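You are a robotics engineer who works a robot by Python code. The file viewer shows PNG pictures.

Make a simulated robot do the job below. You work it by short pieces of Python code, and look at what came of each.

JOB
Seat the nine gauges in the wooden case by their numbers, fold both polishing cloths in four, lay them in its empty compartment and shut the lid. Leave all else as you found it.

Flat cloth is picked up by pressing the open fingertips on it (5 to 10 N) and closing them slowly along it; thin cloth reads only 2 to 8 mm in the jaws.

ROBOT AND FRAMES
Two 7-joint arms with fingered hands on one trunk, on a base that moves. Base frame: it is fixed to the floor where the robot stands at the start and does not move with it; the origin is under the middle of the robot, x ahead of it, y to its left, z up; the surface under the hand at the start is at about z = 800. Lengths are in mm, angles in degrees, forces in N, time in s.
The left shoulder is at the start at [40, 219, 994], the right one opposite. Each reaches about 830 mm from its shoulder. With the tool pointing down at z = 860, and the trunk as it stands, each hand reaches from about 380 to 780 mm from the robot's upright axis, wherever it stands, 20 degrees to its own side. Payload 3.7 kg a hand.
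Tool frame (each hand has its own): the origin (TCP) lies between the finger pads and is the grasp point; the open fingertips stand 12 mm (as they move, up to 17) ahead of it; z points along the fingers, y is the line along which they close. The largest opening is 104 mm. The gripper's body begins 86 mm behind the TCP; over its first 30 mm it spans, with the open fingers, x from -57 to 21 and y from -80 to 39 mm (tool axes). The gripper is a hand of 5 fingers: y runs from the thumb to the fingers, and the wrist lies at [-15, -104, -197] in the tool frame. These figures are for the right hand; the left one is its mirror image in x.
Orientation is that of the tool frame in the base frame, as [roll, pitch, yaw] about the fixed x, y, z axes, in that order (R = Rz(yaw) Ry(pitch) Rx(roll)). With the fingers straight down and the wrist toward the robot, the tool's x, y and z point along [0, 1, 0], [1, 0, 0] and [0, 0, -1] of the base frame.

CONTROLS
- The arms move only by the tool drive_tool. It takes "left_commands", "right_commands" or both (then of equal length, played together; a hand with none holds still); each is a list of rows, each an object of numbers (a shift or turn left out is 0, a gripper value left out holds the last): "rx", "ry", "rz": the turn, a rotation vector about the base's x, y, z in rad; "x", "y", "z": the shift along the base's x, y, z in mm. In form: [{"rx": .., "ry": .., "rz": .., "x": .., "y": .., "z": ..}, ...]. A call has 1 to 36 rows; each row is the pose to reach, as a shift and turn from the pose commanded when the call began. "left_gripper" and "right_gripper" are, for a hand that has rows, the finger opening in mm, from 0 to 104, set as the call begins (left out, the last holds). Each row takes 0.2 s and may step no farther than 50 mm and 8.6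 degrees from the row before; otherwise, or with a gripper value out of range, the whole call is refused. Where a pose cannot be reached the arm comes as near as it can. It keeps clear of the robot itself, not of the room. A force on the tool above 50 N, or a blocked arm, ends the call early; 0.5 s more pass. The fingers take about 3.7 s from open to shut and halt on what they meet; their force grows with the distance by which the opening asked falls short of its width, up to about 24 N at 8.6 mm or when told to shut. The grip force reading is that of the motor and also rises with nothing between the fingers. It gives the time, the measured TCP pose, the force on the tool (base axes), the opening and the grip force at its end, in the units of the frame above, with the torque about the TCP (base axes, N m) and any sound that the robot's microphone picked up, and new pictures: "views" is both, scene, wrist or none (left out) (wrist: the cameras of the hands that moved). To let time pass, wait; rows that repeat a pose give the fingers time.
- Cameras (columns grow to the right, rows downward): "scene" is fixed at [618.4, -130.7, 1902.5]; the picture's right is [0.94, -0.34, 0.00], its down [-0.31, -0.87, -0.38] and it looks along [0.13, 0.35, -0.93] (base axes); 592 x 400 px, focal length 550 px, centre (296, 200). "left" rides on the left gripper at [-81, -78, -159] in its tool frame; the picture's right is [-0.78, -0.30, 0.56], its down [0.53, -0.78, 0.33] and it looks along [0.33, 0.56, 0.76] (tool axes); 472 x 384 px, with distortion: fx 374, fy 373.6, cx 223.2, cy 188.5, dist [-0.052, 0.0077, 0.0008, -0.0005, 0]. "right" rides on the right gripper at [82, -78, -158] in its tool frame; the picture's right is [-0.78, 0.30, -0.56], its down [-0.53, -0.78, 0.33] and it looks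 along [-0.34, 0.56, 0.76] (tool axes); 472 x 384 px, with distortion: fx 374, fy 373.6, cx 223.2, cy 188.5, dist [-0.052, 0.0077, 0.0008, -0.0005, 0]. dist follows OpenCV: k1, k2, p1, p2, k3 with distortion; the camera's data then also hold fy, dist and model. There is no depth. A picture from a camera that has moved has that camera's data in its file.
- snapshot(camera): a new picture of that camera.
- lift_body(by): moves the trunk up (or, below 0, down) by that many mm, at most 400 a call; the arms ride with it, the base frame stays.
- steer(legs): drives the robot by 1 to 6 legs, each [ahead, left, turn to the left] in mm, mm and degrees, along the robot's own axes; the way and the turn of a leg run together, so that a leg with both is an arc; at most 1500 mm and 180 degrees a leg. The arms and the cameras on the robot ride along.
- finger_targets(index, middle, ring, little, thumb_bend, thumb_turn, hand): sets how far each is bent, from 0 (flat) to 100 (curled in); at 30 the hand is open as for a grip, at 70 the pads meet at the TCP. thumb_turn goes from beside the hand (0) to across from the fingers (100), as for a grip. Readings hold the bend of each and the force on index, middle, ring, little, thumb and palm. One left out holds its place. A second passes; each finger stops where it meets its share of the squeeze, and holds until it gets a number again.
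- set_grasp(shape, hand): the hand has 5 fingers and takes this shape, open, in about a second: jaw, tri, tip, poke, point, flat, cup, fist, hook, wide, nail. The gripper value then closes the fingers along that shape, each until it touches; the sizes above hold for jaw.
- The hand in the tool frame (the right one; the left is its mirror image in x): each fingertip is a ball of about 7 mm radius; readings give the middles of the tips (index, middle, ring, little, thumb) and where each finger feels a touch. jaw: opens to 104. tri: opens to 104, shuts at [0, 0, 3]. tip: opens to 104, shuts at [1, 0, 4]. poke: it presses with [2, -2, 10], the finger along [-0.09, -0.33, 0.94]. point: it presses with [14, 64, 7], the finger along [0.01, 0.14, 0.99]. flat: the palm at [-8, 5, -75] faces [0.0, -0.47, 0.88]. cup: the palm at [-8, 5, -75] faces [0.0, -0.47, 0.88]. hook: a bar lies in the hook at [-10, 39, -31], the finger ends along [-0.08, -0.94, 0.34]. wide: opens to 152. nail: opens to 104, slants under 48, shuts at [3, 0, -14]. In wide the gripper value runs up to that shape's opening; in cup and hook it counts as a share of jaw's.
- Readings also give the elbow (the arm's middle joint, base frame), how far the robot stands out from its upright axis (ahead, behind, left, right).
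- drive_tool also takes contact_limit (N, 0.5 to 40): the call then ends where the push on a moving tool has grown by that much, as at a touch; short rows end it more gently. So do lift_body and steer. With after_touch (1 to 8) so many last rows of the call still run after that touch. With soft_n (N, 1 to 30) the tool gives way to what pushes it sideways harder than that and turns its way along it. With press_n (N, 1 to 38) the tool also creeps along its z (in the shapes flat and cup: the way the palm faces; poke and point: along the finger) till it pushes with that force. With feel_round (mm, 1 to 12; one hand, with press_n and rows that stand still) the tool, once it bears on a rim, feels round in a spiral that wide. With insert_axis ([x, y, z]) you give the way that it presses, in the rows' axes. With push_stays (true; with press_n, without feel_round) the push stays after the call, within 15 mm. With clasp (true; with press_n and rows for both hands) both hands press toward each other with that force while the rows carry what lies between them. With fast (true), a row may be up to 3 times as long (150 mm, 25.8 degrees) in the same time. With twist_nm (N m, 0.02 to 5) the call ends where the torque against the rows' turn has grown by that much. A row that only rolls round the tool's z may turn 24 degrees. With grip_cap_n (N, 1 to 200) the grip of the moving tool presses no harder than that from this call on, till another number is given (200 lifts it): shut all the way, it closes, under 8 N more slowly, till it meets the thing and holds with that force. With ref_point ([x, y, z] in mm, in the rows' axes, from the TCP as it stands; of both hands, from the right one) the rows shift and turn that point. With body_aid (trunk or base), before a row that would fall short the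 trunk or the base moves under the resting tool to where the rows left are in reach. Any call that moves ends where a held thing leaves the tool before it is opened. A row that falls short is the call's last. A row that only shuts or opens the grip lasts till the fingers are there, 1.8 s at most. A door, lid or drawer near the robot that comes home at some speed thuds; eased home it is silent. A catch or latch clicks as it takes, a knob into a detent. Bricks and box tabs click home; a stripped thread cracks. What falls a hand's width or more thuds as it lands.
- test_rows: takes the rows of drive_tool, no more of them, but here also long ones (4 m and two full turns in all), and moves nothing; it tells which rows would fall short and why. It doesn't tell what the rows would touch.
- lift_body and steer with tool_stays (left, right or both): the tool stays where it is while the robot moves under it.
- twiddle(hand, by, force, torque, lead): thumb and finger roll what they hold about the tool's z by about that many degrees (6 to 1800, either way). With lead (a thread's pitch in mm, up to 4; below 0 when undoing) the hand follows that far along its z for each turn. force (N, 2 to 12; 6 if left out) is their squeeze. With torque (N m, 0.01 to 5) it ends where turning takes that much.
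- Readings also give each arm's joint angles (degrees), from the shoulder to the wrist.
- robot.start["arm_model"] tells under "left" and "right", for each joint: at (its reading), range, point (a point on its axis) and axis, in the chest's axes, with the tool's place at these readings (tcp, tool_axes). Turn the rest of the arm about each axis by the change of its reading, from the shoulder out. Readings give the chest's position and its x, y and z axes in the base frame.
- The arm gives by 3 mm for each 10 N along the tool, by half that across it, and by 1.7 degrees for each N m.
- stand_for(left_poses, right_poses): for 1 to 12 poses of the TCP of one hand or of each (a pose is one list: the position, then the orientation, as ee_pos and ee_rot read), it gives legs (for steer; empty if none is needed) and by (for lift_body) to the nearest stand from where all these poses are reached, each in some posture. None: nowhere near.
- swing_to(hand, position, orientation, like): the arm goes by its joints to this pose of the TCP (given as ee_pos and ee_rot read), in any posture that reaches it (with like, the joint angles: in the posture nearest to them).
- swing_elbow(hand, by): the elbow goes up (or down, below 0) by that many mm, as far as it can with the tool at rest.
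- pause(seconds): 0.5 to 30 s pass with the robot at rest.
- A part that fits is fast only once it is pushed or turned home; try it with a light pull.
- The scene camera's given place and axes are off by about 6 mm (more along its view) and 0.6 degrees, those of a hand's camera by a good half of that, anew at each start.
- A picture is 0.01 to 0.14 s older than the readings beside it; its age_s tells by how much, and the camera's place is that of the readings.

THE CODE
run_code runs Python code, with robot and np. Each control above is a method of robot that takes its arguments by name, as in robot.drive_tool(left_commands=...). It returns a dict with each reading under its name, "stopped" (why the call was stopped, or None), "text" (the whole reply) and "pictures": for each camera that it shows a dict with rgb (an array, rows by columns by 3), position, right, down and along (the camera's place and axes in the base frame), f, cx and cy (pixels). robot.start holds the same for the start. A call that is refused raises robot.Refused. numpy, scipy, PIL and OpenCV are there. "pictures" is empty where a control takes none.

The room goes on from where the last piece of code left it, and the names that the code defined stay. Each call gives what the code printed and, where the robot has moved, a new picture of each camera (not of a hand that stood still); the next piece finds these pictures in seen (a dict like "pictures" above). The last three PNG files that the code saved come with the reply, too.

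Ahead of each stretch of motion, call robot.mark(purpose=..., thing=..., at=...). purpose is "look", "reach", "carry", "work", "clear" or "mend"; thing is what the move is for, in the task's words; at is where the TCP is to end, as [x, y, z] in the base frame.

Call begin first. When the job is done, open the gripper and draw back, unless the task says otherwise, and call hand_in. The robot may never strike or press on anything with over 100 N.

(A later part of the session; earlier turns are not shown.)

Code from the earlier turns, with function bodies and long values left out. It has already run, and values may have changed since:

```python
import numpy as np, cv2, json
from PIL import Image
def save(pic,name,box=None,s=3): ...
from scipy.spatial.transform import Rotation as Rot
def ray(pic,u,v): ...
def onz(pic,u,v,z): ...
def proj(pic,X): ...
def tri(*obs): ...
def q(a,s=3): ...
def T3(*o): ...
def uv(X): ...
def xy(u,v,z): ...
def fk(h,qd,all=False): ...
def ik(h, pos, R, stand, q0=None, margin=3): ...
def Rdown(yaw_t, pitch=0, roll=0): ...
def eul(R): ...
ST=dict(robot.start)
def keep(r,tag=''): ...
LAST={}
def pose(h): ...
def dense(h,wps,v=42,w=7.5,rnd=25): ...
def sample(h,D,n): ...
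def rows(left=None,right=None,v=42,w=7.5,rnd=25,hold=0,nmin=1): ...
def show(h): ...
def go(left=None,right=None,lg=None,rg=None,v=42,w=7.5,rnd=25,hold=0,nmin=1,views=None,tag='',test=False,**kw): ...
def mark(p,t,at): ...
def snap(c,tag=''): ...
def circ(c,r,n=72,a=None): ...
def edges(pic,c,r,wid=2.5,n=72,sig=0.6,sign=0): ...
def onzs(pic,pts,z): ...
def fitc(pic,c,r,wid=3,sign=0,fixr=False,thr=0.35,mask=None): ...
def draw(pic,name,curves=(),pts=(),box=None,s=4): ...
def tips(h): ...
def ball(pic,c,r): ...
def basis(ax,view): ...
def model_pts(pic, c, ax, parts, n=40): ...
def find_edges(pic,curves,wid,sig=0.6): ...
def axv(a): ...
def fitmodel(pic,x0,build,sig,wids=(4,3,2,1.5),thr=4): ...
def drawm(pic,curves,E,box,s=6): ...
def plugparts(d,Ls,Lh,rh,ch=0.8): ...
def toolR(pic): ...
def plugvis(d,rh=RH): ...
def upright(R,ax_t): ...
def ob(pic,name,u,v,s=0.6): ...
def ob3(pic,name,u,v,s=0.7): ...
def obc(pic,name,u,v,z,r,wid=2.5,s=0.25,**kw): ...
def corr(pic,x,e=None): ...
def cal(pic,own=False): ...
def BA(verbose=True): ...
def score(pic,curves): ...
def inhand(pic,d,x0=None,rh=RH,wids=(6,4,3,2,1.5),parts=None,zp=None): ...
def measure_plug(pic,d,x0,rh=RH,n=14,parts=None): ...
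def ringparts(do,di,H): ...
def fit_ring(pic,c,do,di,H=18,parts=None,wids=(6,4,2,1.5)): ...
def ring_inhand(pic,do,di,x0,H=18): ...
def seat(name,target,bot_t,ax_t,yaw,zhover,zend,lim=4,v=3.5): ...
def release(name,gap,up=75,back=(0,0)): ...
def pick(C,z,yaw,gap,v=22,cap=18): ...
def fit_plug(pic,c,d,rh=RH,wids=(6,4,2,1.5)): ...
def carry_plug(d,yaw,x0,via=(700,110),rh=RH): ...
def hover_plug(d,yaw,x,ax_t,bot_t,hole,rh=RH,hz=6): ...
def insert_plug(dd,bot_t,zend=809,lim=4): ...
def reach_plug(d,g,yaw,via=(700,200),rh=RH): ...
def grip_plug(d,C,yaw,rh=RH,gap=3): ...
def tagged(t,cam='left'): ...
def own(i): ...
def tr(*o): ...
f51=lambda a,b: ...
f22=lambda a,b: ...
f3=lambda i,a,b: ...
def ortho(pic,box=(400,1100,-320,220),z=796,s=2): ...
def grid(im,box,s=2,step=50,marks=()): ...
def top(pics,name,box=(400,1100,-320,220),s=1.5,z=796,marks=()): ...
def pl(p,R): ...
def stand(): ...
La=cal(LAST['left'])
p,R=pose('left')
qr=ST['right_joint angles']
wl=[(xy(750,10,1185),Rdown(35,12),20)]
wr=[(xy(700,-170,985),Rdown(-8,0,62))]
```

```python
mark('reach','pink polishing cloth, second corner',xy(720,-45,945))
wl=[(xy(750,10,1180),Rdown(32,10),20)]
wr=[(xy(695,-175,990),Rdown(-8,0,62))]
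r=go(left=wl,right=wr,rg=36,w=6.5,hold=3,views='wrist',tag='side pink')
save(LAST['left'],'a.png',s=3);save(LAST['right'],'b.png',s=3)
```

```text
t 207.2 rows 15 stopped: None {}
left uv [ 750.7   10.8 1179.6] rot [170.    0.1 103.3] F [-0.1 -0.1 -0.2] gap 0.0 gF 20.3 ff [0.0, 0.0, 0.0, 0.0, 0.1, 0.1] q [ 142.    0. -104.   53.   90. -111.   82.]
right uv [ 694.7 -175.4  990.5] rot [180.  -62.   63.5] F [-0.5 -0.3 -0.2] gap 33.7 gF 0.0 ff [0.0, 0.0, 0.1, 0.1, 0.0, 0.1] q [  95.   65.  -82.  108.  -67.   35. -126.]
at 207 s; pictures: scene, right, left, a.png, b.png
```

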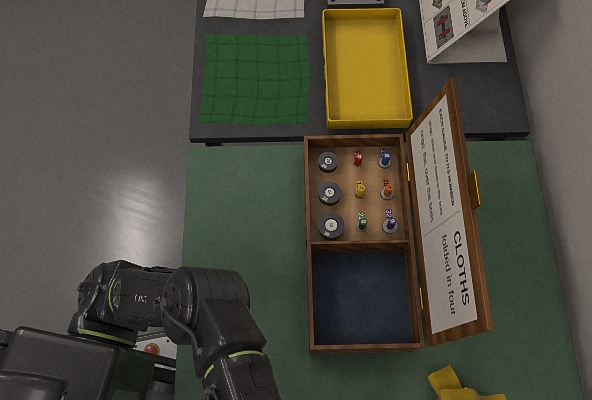

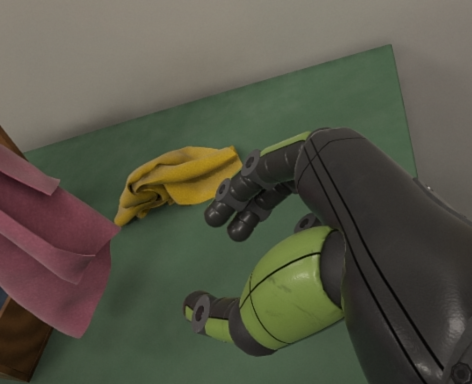

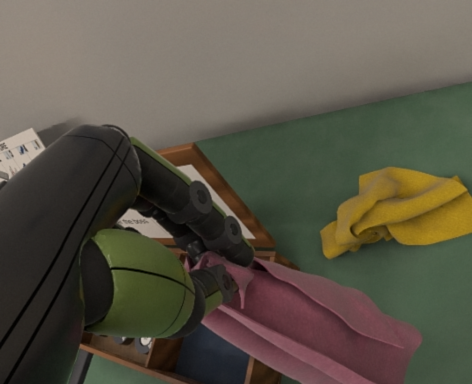

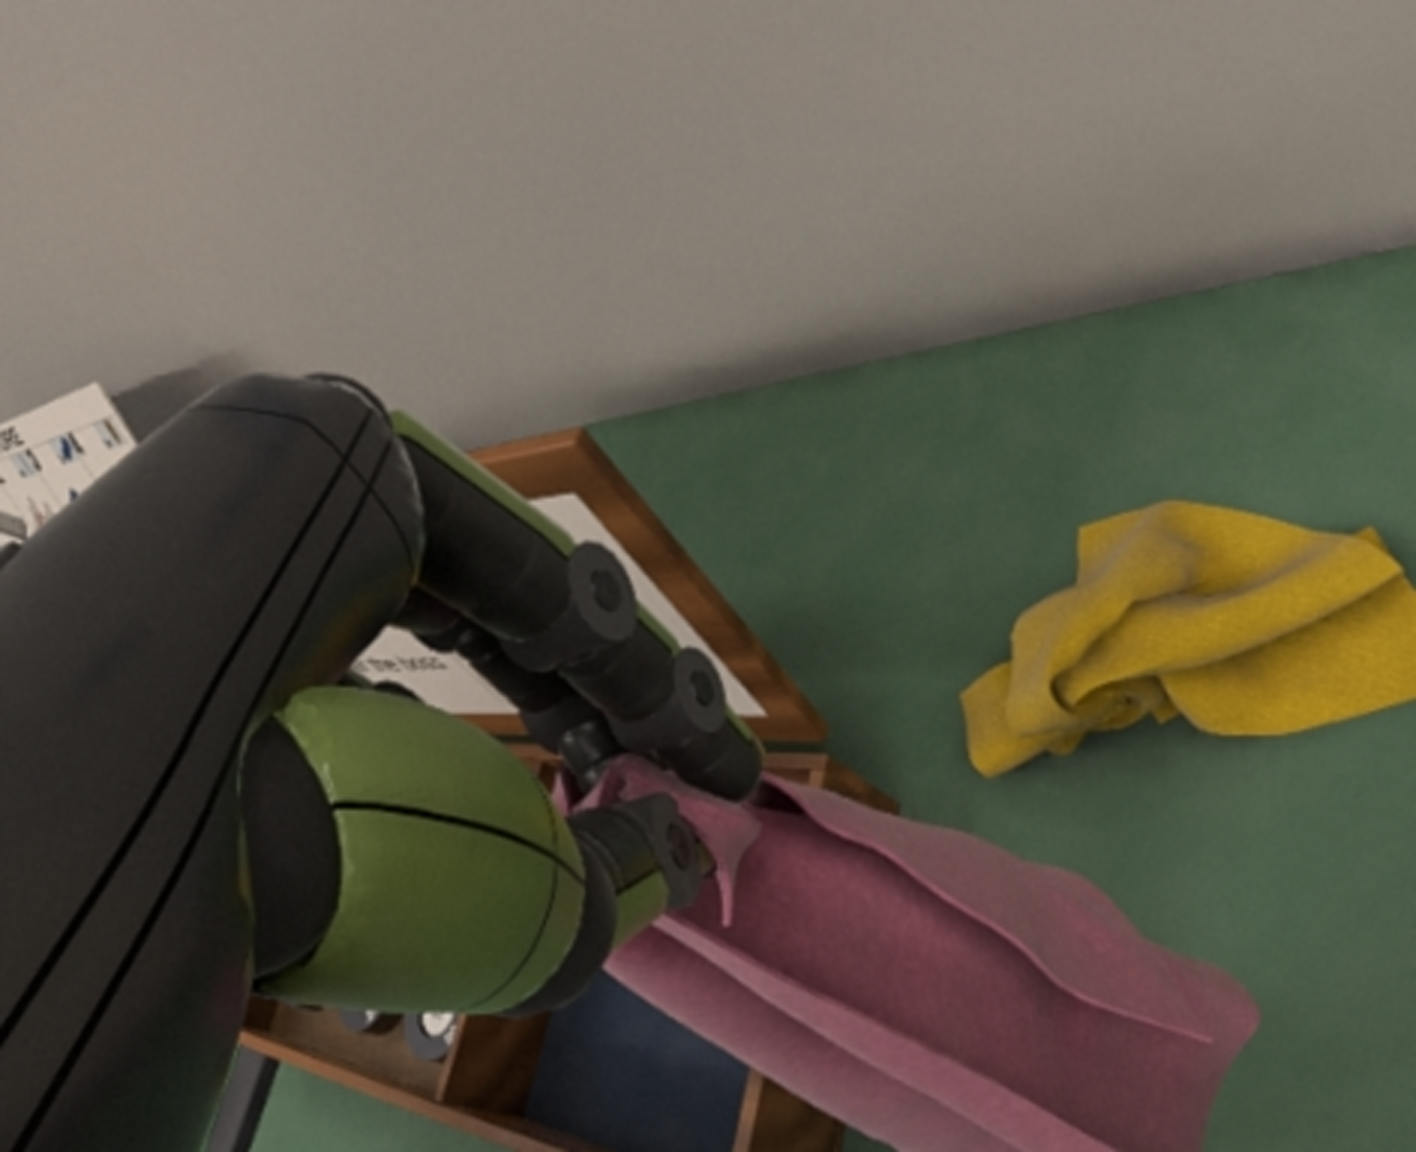

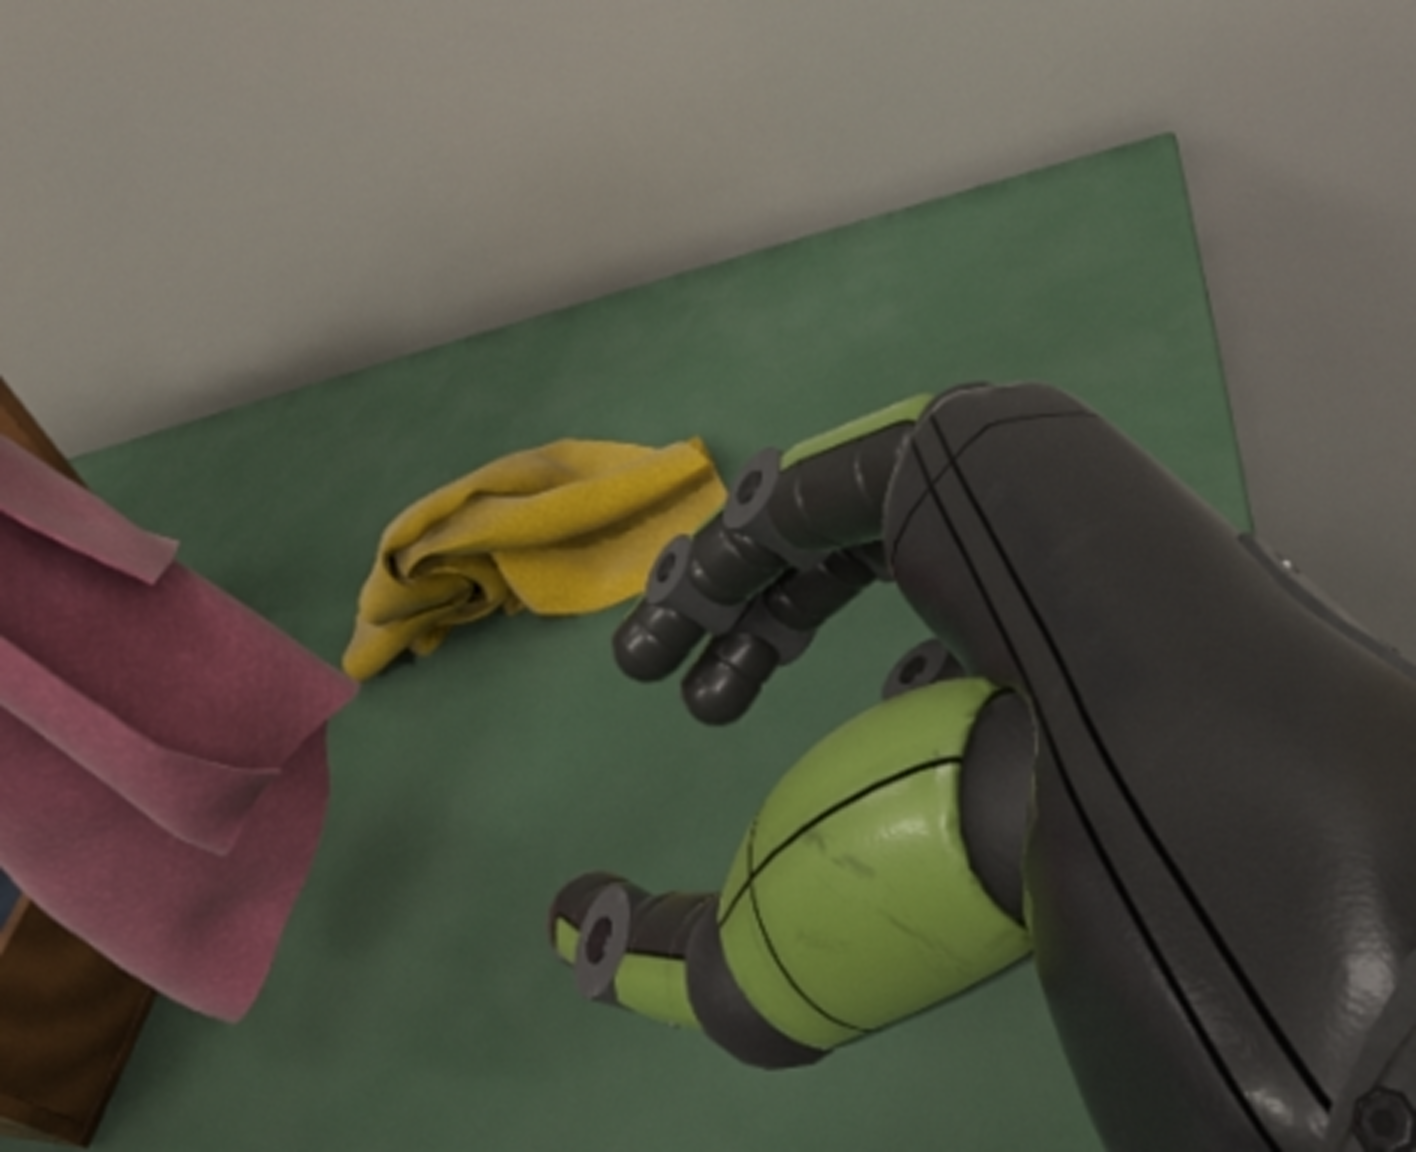

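```python
Lp=cal(LAST['left']);Rp=cal(LAST['right'])
print('C1',[ (uv(a),b) for a,b in [T3((Lp,1213,1040),(Rp,154,584))]])
Lh=cal(tagged('hang pink'));p0=tagged('hang pink')['ee'][0];p1=pose('left')[0]
Rz=Rot.from_euler('z',61.3,degrees=True).as_matrix()
Lv=dict(Lh);Lv['position']=p1+Rz@(Lh['position']-p0)
for k in('right','down','along'):Lv[k]=Rz@Lh[k]
for n,a,b in [('C1',(1205,938),(154,584)),('C2',(1275,1000),(282,771)),('C2b',(1215,1070),(225,854))]:
    X,e=T3((Lv,*a),(Rp,*b));print(n,uv(X),e,np.linalg.norm(X-p1))
snap('left','side pink2');snap('right','side pink2')
Image.fromarray(np.hstack([draw(x_,None,box=(0,120,160,360),s=5) for x_ in (Rp,LAST['right'])])).save('a.png')
```

```text
C1 [(array([ 746. ,  -35.7, 1016.3]), [0.7, 0.7])]
C1 [ 743.9  -44.9 1020.2] [3.8, 3.8] 169.0028617286408
C2 [728.  -52.6 967.1] [8.3, 8.3] 222.90889454082404
C2b [707.4 -37.4 961.2] [7.1, 7.1] 227.8423618371256
at 209 s; pictures: a.png
```

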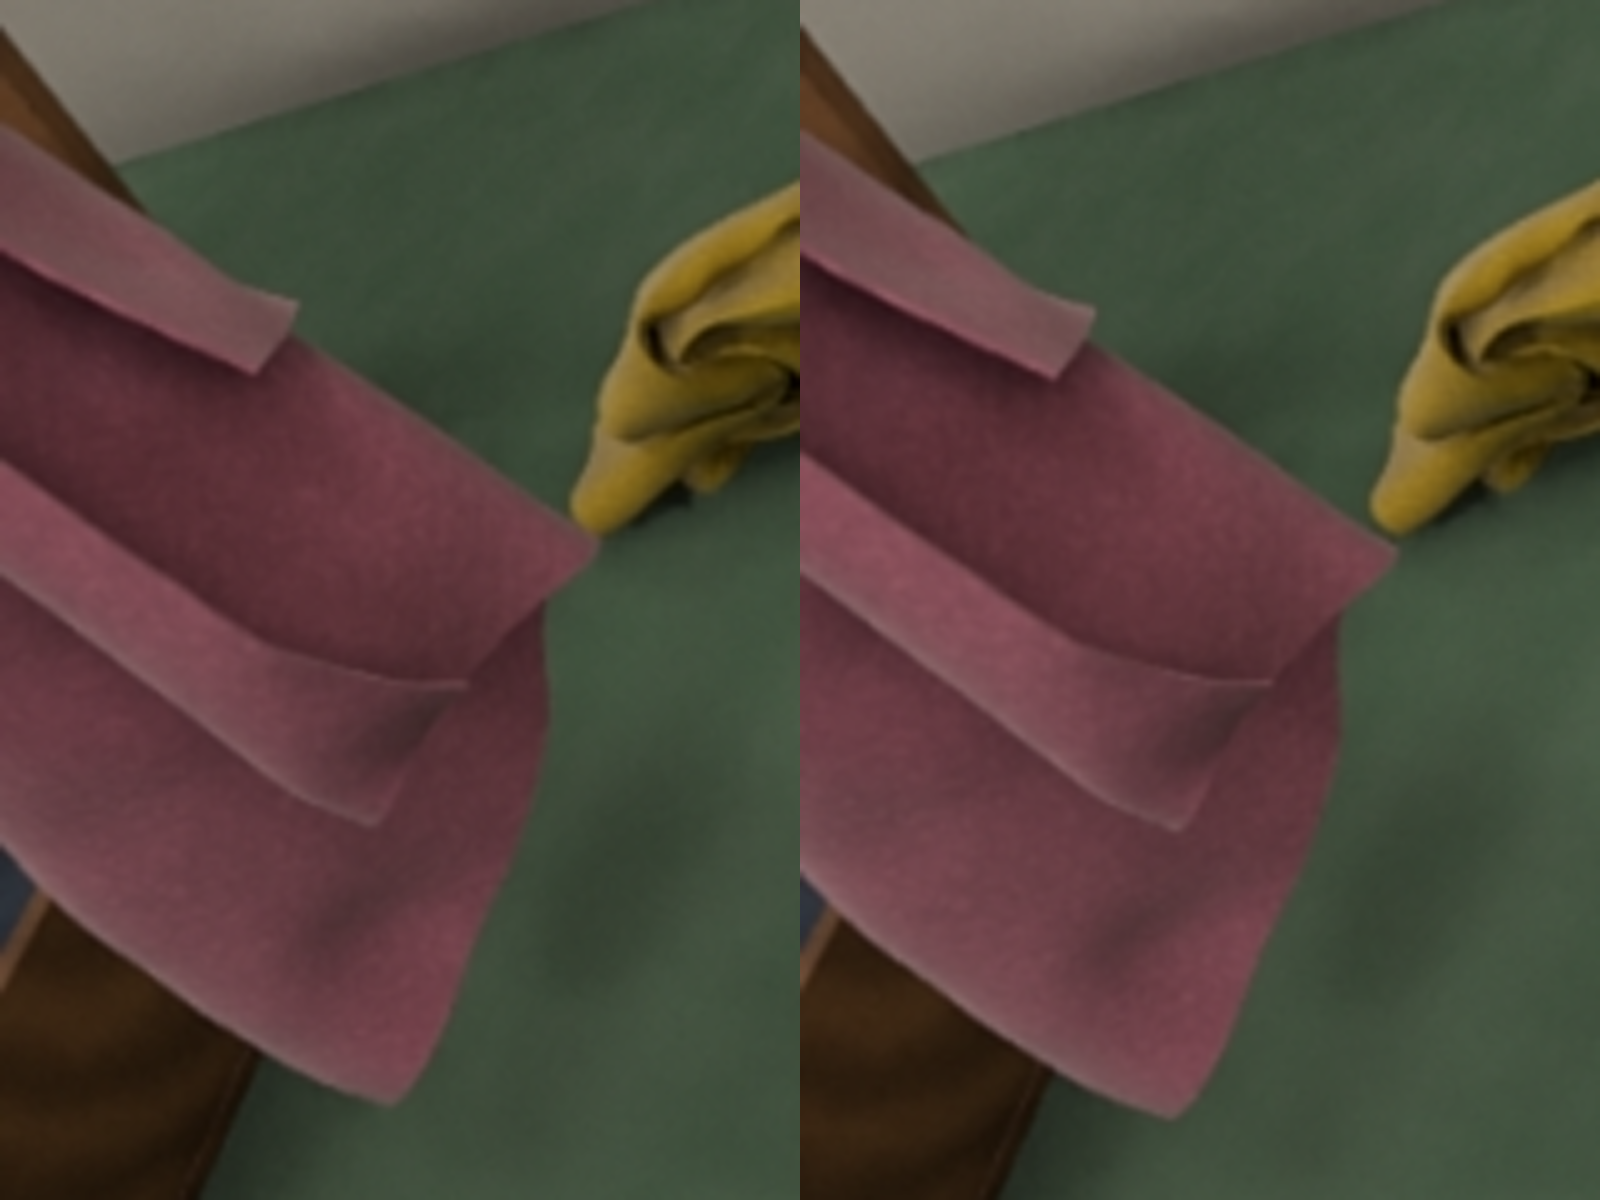

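```python
wl=[(xy(750,10,1180),Rdown(5,0),20)]
wr=[(xy(712,-108,1000),Rdown(8,0,62),16)]
go(left=wl,right=wr,test=True)
r=go(left=wl,right=wr,w=4.5,hold=4,views='wrist',tag='side pink3')
save(LAST['left'],'a.png',(200,200,472,384),s=5);save(LAST['right'],'b.png',(0,100,300,384),s=4)
```

```text
every row is in reach
left fingertips at the last pose, as now bent (base frame): [[714.0, -237.0, 1177.0], [724.0, -220.0, 1177.0], [715.0, -203.0, 1246.0], [717.0, -191.0, 1250.0], [710.0, -223.0, 1178.0]]
right fingertips at the last pose, as now bent (base frame): [[667.0, -325.0, 1006.0], [666.0, -333.0, 991.0], [623.0, -386.0, 1004.0], [620.0, -398.0, 996.0], [616.0, -321.0, 998.0]]
t 211.5 rows 12 stopped: None {}
left uv [ 750.     9.7 1179.5] rot [179.9  -0.2  76.5] F [-0.2  0.2 -0.7] gap 0.0 gF 19.9 ff [0.0, 0.1, 0.0, 0.0, 0.0, 0.0] q [ 138.    9.  -94.   57.   94. -103.   61.]
right uv [ 712.1 -107.8  999.6] rot [-180.   -62.3   79.4] F [-0.4 -0.5  0. ] gap 33.7 gF 0.1 ff [0.1, 0.0, 0.0, 0.1, 0.1, 0.1] q [  91.   50.  -76.   96.  -54.   44. -143.]
at 212 s; pictures: scene, right, left, a.png, b.png
```

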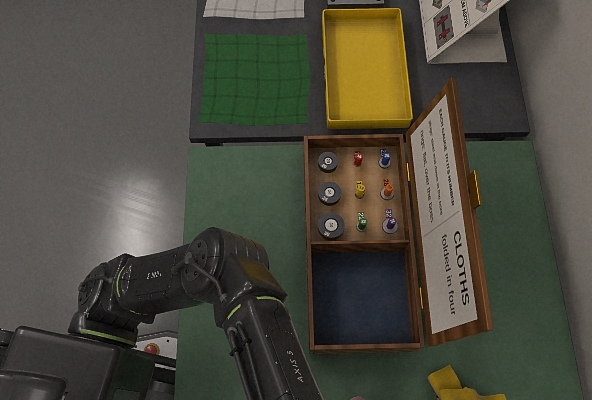

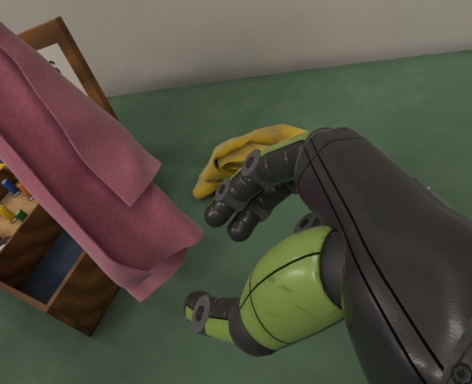

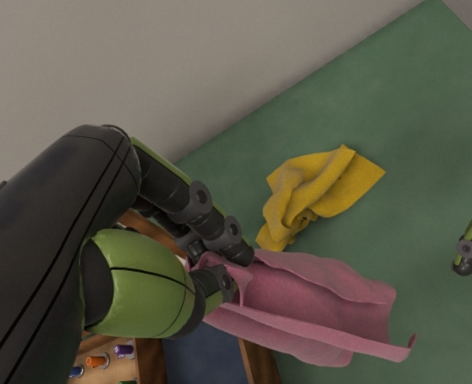

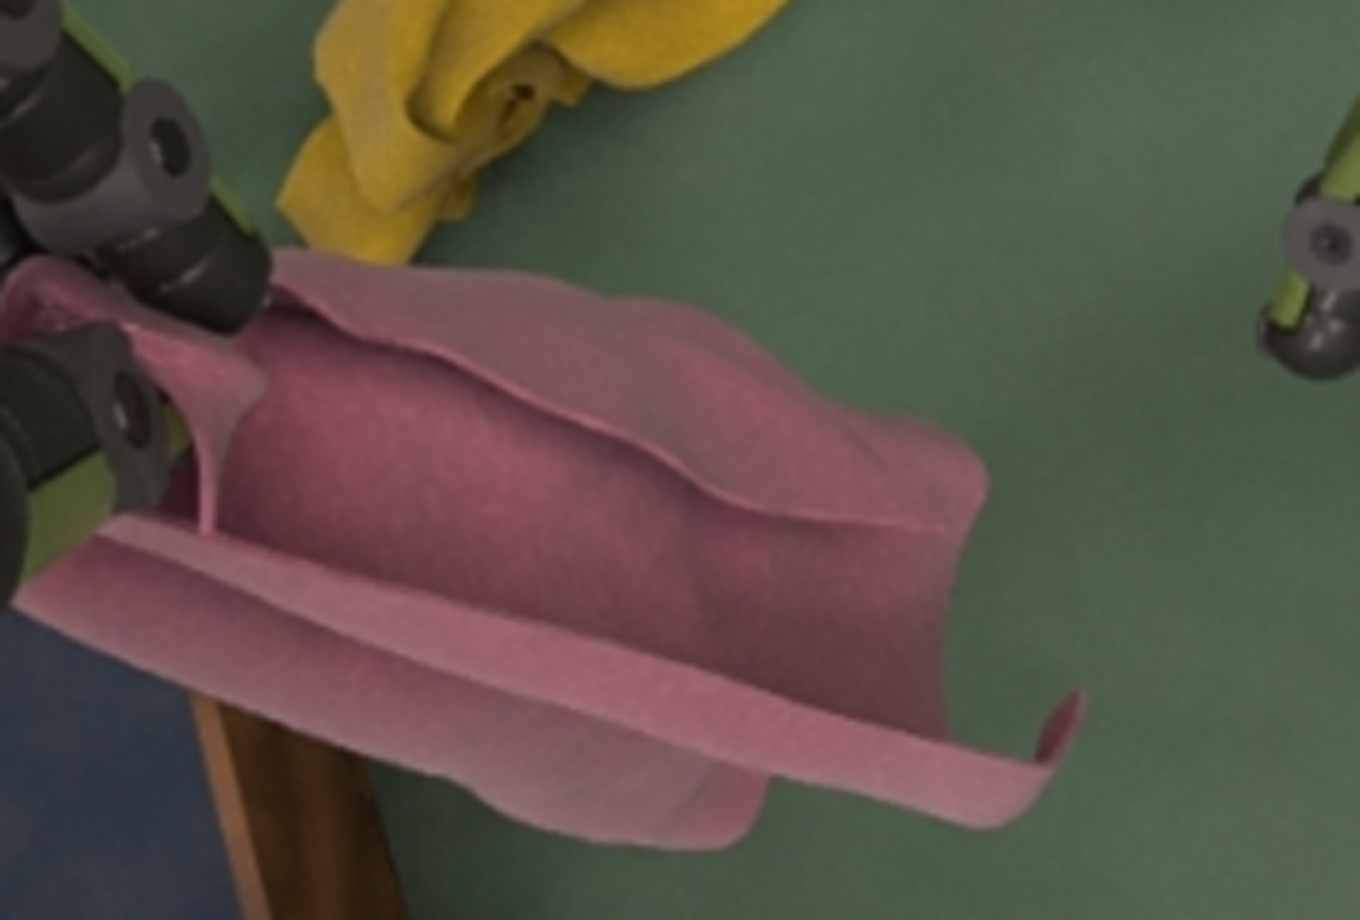

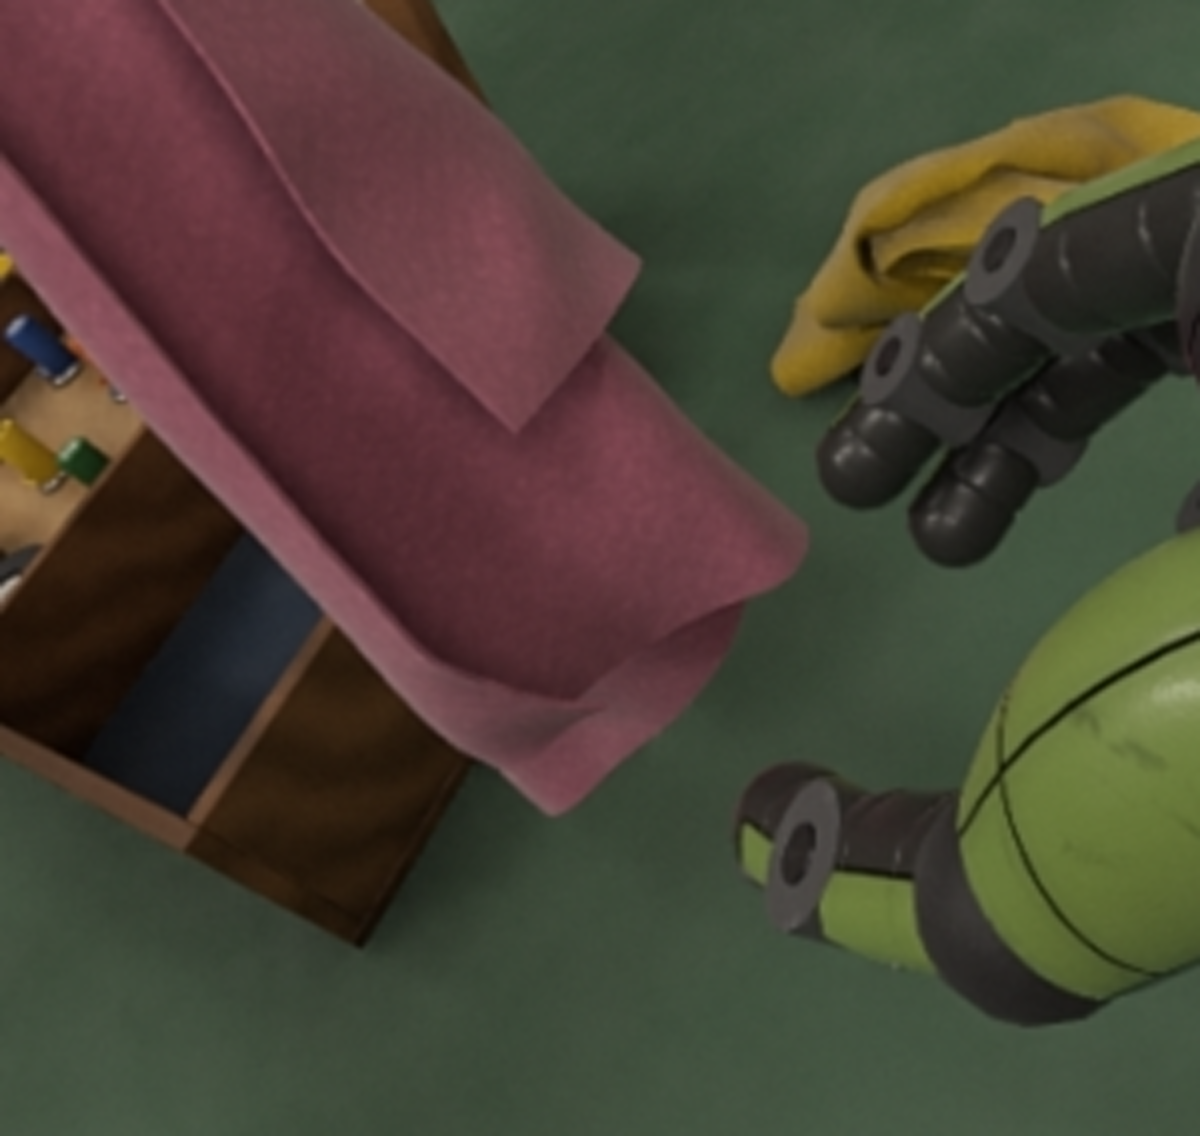

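```python
Lp=cal(LAST['left']);Rp=cal(LAST['right'])
fl=lambda a,b:(Lp,200+q(a,5),200+q(b,5));fr=lambda a,b:(Rp,q(a,4),100+q(b,4))
pr,Rr_=pose('right');K={}
for n,a,b in [('C1',(945,526),(517,432)),('tip',(1086,690),(606,706)),('knee',(1038,765),(425,650)),('C2b',(985,828),(525,778)),('idx',(1320,340),(862,462))]:
    X,e=tri(fl(*a),fr(*b));K[n]=X;print(n,uv(X),e,'in right tool',Rr_.T@(X-pr))
print('index told',uv(tips('right')[0]),ST['right_fingertips'],proj(Lp,tips('right')[0]),proj(Rp,tips('right')[[0,1,4]]))
```

```text
C1 [ 728.7  -32.2 1013.3] [0.9, 0.9] in right tool [45.9 26.9 57.9]
tip [703.4 -35.5 969. ] [0.5, 0.5] in right tool [ 6.7  1.3 78.7]
knee [ 693.6  -28.5 1002.4] [0.6, 0.6] in right tool [40.1 -7.4 70.5]
C2b [690.   -7.8 951.3] [1.1, 1.1] in right tool [  4.7  -8.2 112.8]
idx [ 736.3  -93.1 1005.1] [0.4, 0.4] in right tool [10.1 26.   7.4]
index told [ 736.   -96.3 1005.5] [[9.0, 25.2, 4.4], [-8.1, 25.1, 3.7], [-24.8, -6.6, -55.1], [-36.6, -7.3, -62.5], [0.0, -25.7, 3.5]] [[468.2 266.7]] [[219.5 215.2]
 [243.3 230.2]
 [203.4 307.7]]
at 212 s; pictures: none, as the robot has not moved
```

```python
pr,Rr_=pose('right');g=pr+Rr_@np.array([20,-4,86.])
r=go(right=[(pr+Rr_@np.array([18,-4,45.]),None,22),(g,None,14)],views='wrist',tag='at C2');Ra=LAST['right'];La=snap('left','at C2')
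Image.fromarray(np.hstack([draw(Ra,None,box=(110,150,330,370),s=4),draw(La,None,box=(252,164,472,384),s=4)])).save('a.png')
```

```text
t 214.2 rows 7 stopped: None {}
right uv [696.7 -23.2 977.6] rot [-180.   -62.2   79.3] F [-0.6 -0.7 -0.1] gap 33.7 gF 0.0 ff [0.0, 0.0, 0.1, 0.1, 0.0, 0.0] q [  96.   45.  -86.  106.  -67.   30. -126.]
at 215 s; pictures: scene, right, a.png
```

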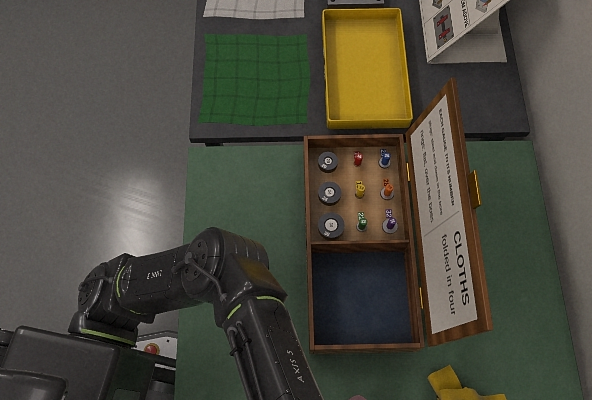

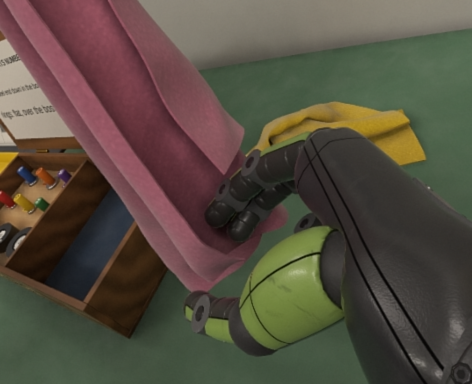

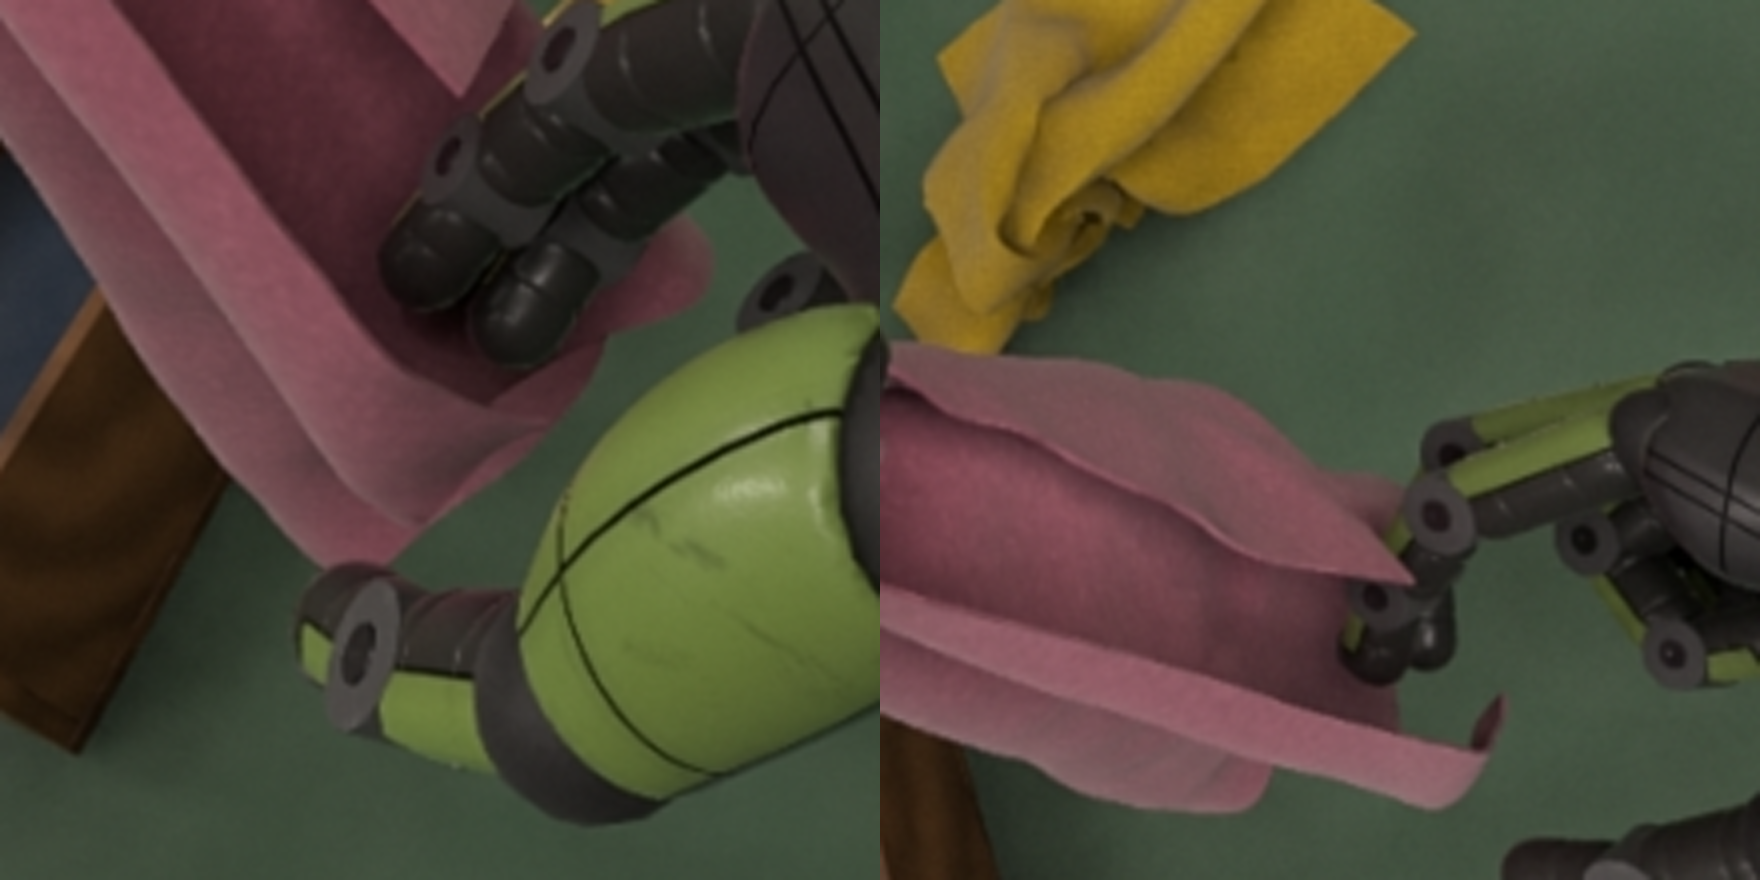

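```python
pr,Rr_=pose('right')
mark('work','pinch the pink cloth corner',pr)
r=go(right=[(pr,None)],rg=0,hold=4,grip_cap_n=20,views='wrist',tag='pinch C2');Ra=LAST['right'];print(ST['right_fingertips'])
wr=[(xy(700,-90,1040),Rdown(8,0,45),25),(xy(735,-140,1175),Rdown(5,5,5),25)]
wl=[(xy(745,60,1165),Rdown(-10,0),20)]
go(left=wl,right=wr,test=True)
draw(Ra,'a.png',box=(110,150,330,370),s=4);
```

```text
t 217.6 rows 5 stopped: None {}
right uv [696.6 -23.5 977.7] rot [-180.   -62.3   79.3] F [-0.4 -0.6 -0.4] gap 0.0 gF 19.6 ff [0.0, 0.0, 0.0, 0.1, 0.1, 0.0] q [  96.   45.  -86.  106.  -67.   30. -126.]
[[10.2, 3.1, 4.2], [-10.2, -2.1, 3.2], [-25.4, -6.0, -64.7], [-37.3, -5.9, -70.8], [0.6, -4.1, 3.2]]
every row is in reach
left fingertips at the last pose, as now bent (base frame): [[723.0, -188.0, 1162.0], [737.0, -174.0, 1162.0], [733.0, -155.0, 1231.0], [738.0, -143.0, 1235.0], [722.0, -174.0, 1163.0]]
right fingertips at the last pose, as now bent (base frame): [[658.0, -357.0, 1172.0], [651.0, -376.0, 1171.0], [635.0, -393.0, 1237.0], [631.0, -405.0, 1241.0], [650.0, -363.0, 1171.0]]
at 218 s; pictures: scene, right, a.png
```

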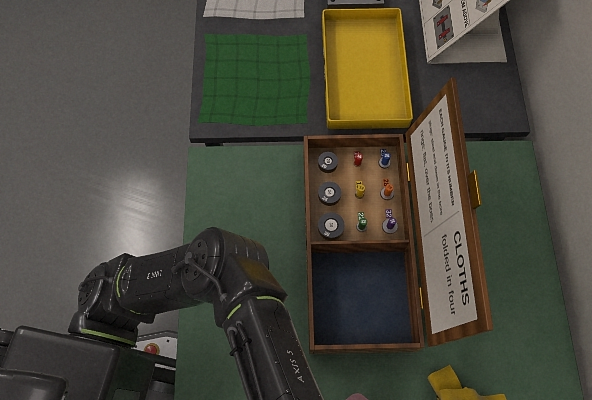

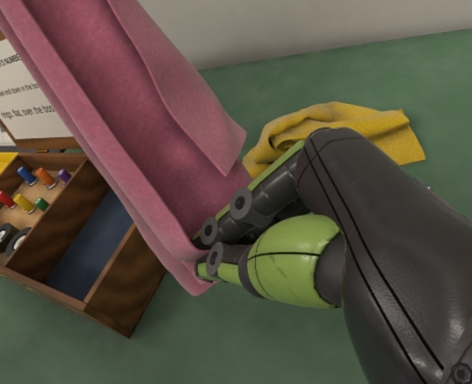

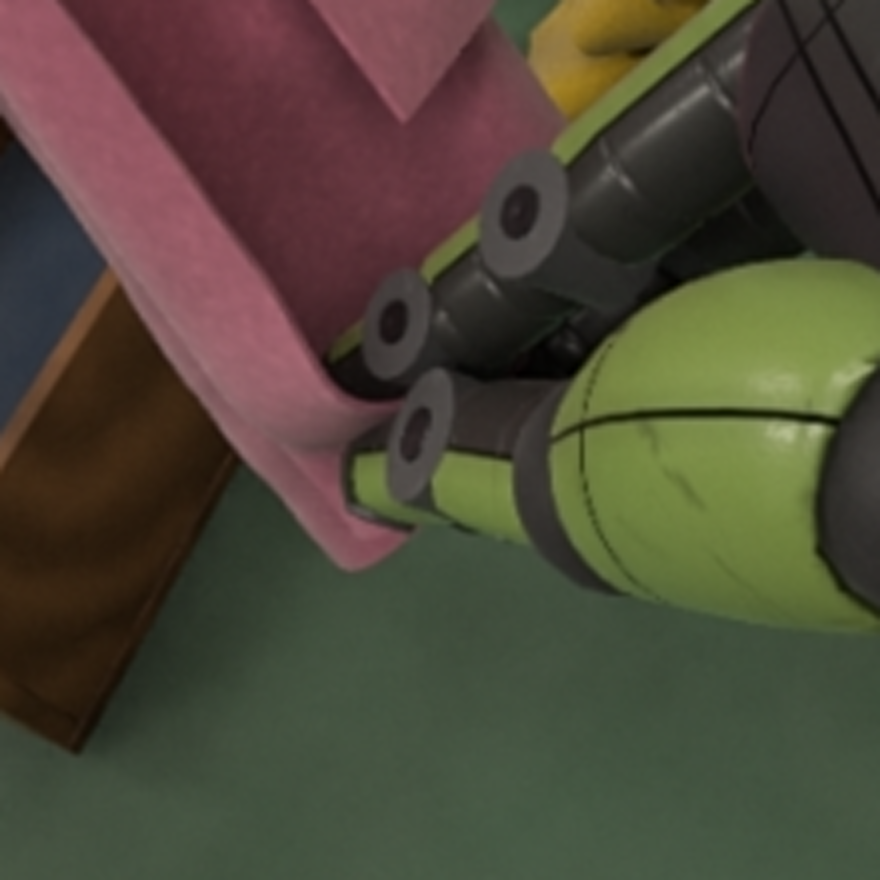

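```python
wr=[(xy(700,-90,1040),Rdown(8,0,45),25),(xy(735,-140,1170),Rdown(8,5,12),25)]
wl=[(xy(745,62,1165),Rdown(-20,0),20)]
go(left=wl,right=wr,test=True)
mark('work','spread the pink cloth',xy(735,-140,1170))
r=go(left=wl,right=wr,w=6,hold=2,views='both',tag='spread pink')
save(LAST['left'],'a.png',s=3);save(LAST['right'],'b.png',s=3)
```

```text
every row is in reach
left fingertips at the last pose, as now bent (base frame): [[722.0, -185.0, 1162.0], [738.0, -174.0, 1162.0], [738.0, -154.0, 1231.0], [744.0, -144.0, 1235.0], [724.0, -172.0, 1163.0]]
right fingertips at the last pose, as now bent (base frame): [[658.0, -356.0, 1168.0], [650.0, -375.0, 1165.0], [636.0, -402.0, 1229.0], [632.0, -414.0, 1230.0], [649.0, -364.0, 1166.0]]
t 222.9 rows 13 stopped: None {}
left uv [ 745.2   62.6 1165.2] rot [-180.     0.2   51.6] F [-0.8 -1.7 -0.3] gap 0.0 gF 20.0 ff [0.1, 0.0, 0.0, 0.1, 0.0, 0.0] q [135.  27. -88.  73.  99. -94.  42.]
right uv [ 735.5 -139.2 1170.1] rot [175.  -11.7  80.6] F [ 0.2  1.6 -0.4] gap 0.0 gF 20.2 ff [0.0, 0.1, 0.1, 0.0, 0.0, 0.0] q [ 130.   26.  -86.   65.  -73.   81. -152.]
at 223 s; pictures: scene, right, left, a.png, b.png
```

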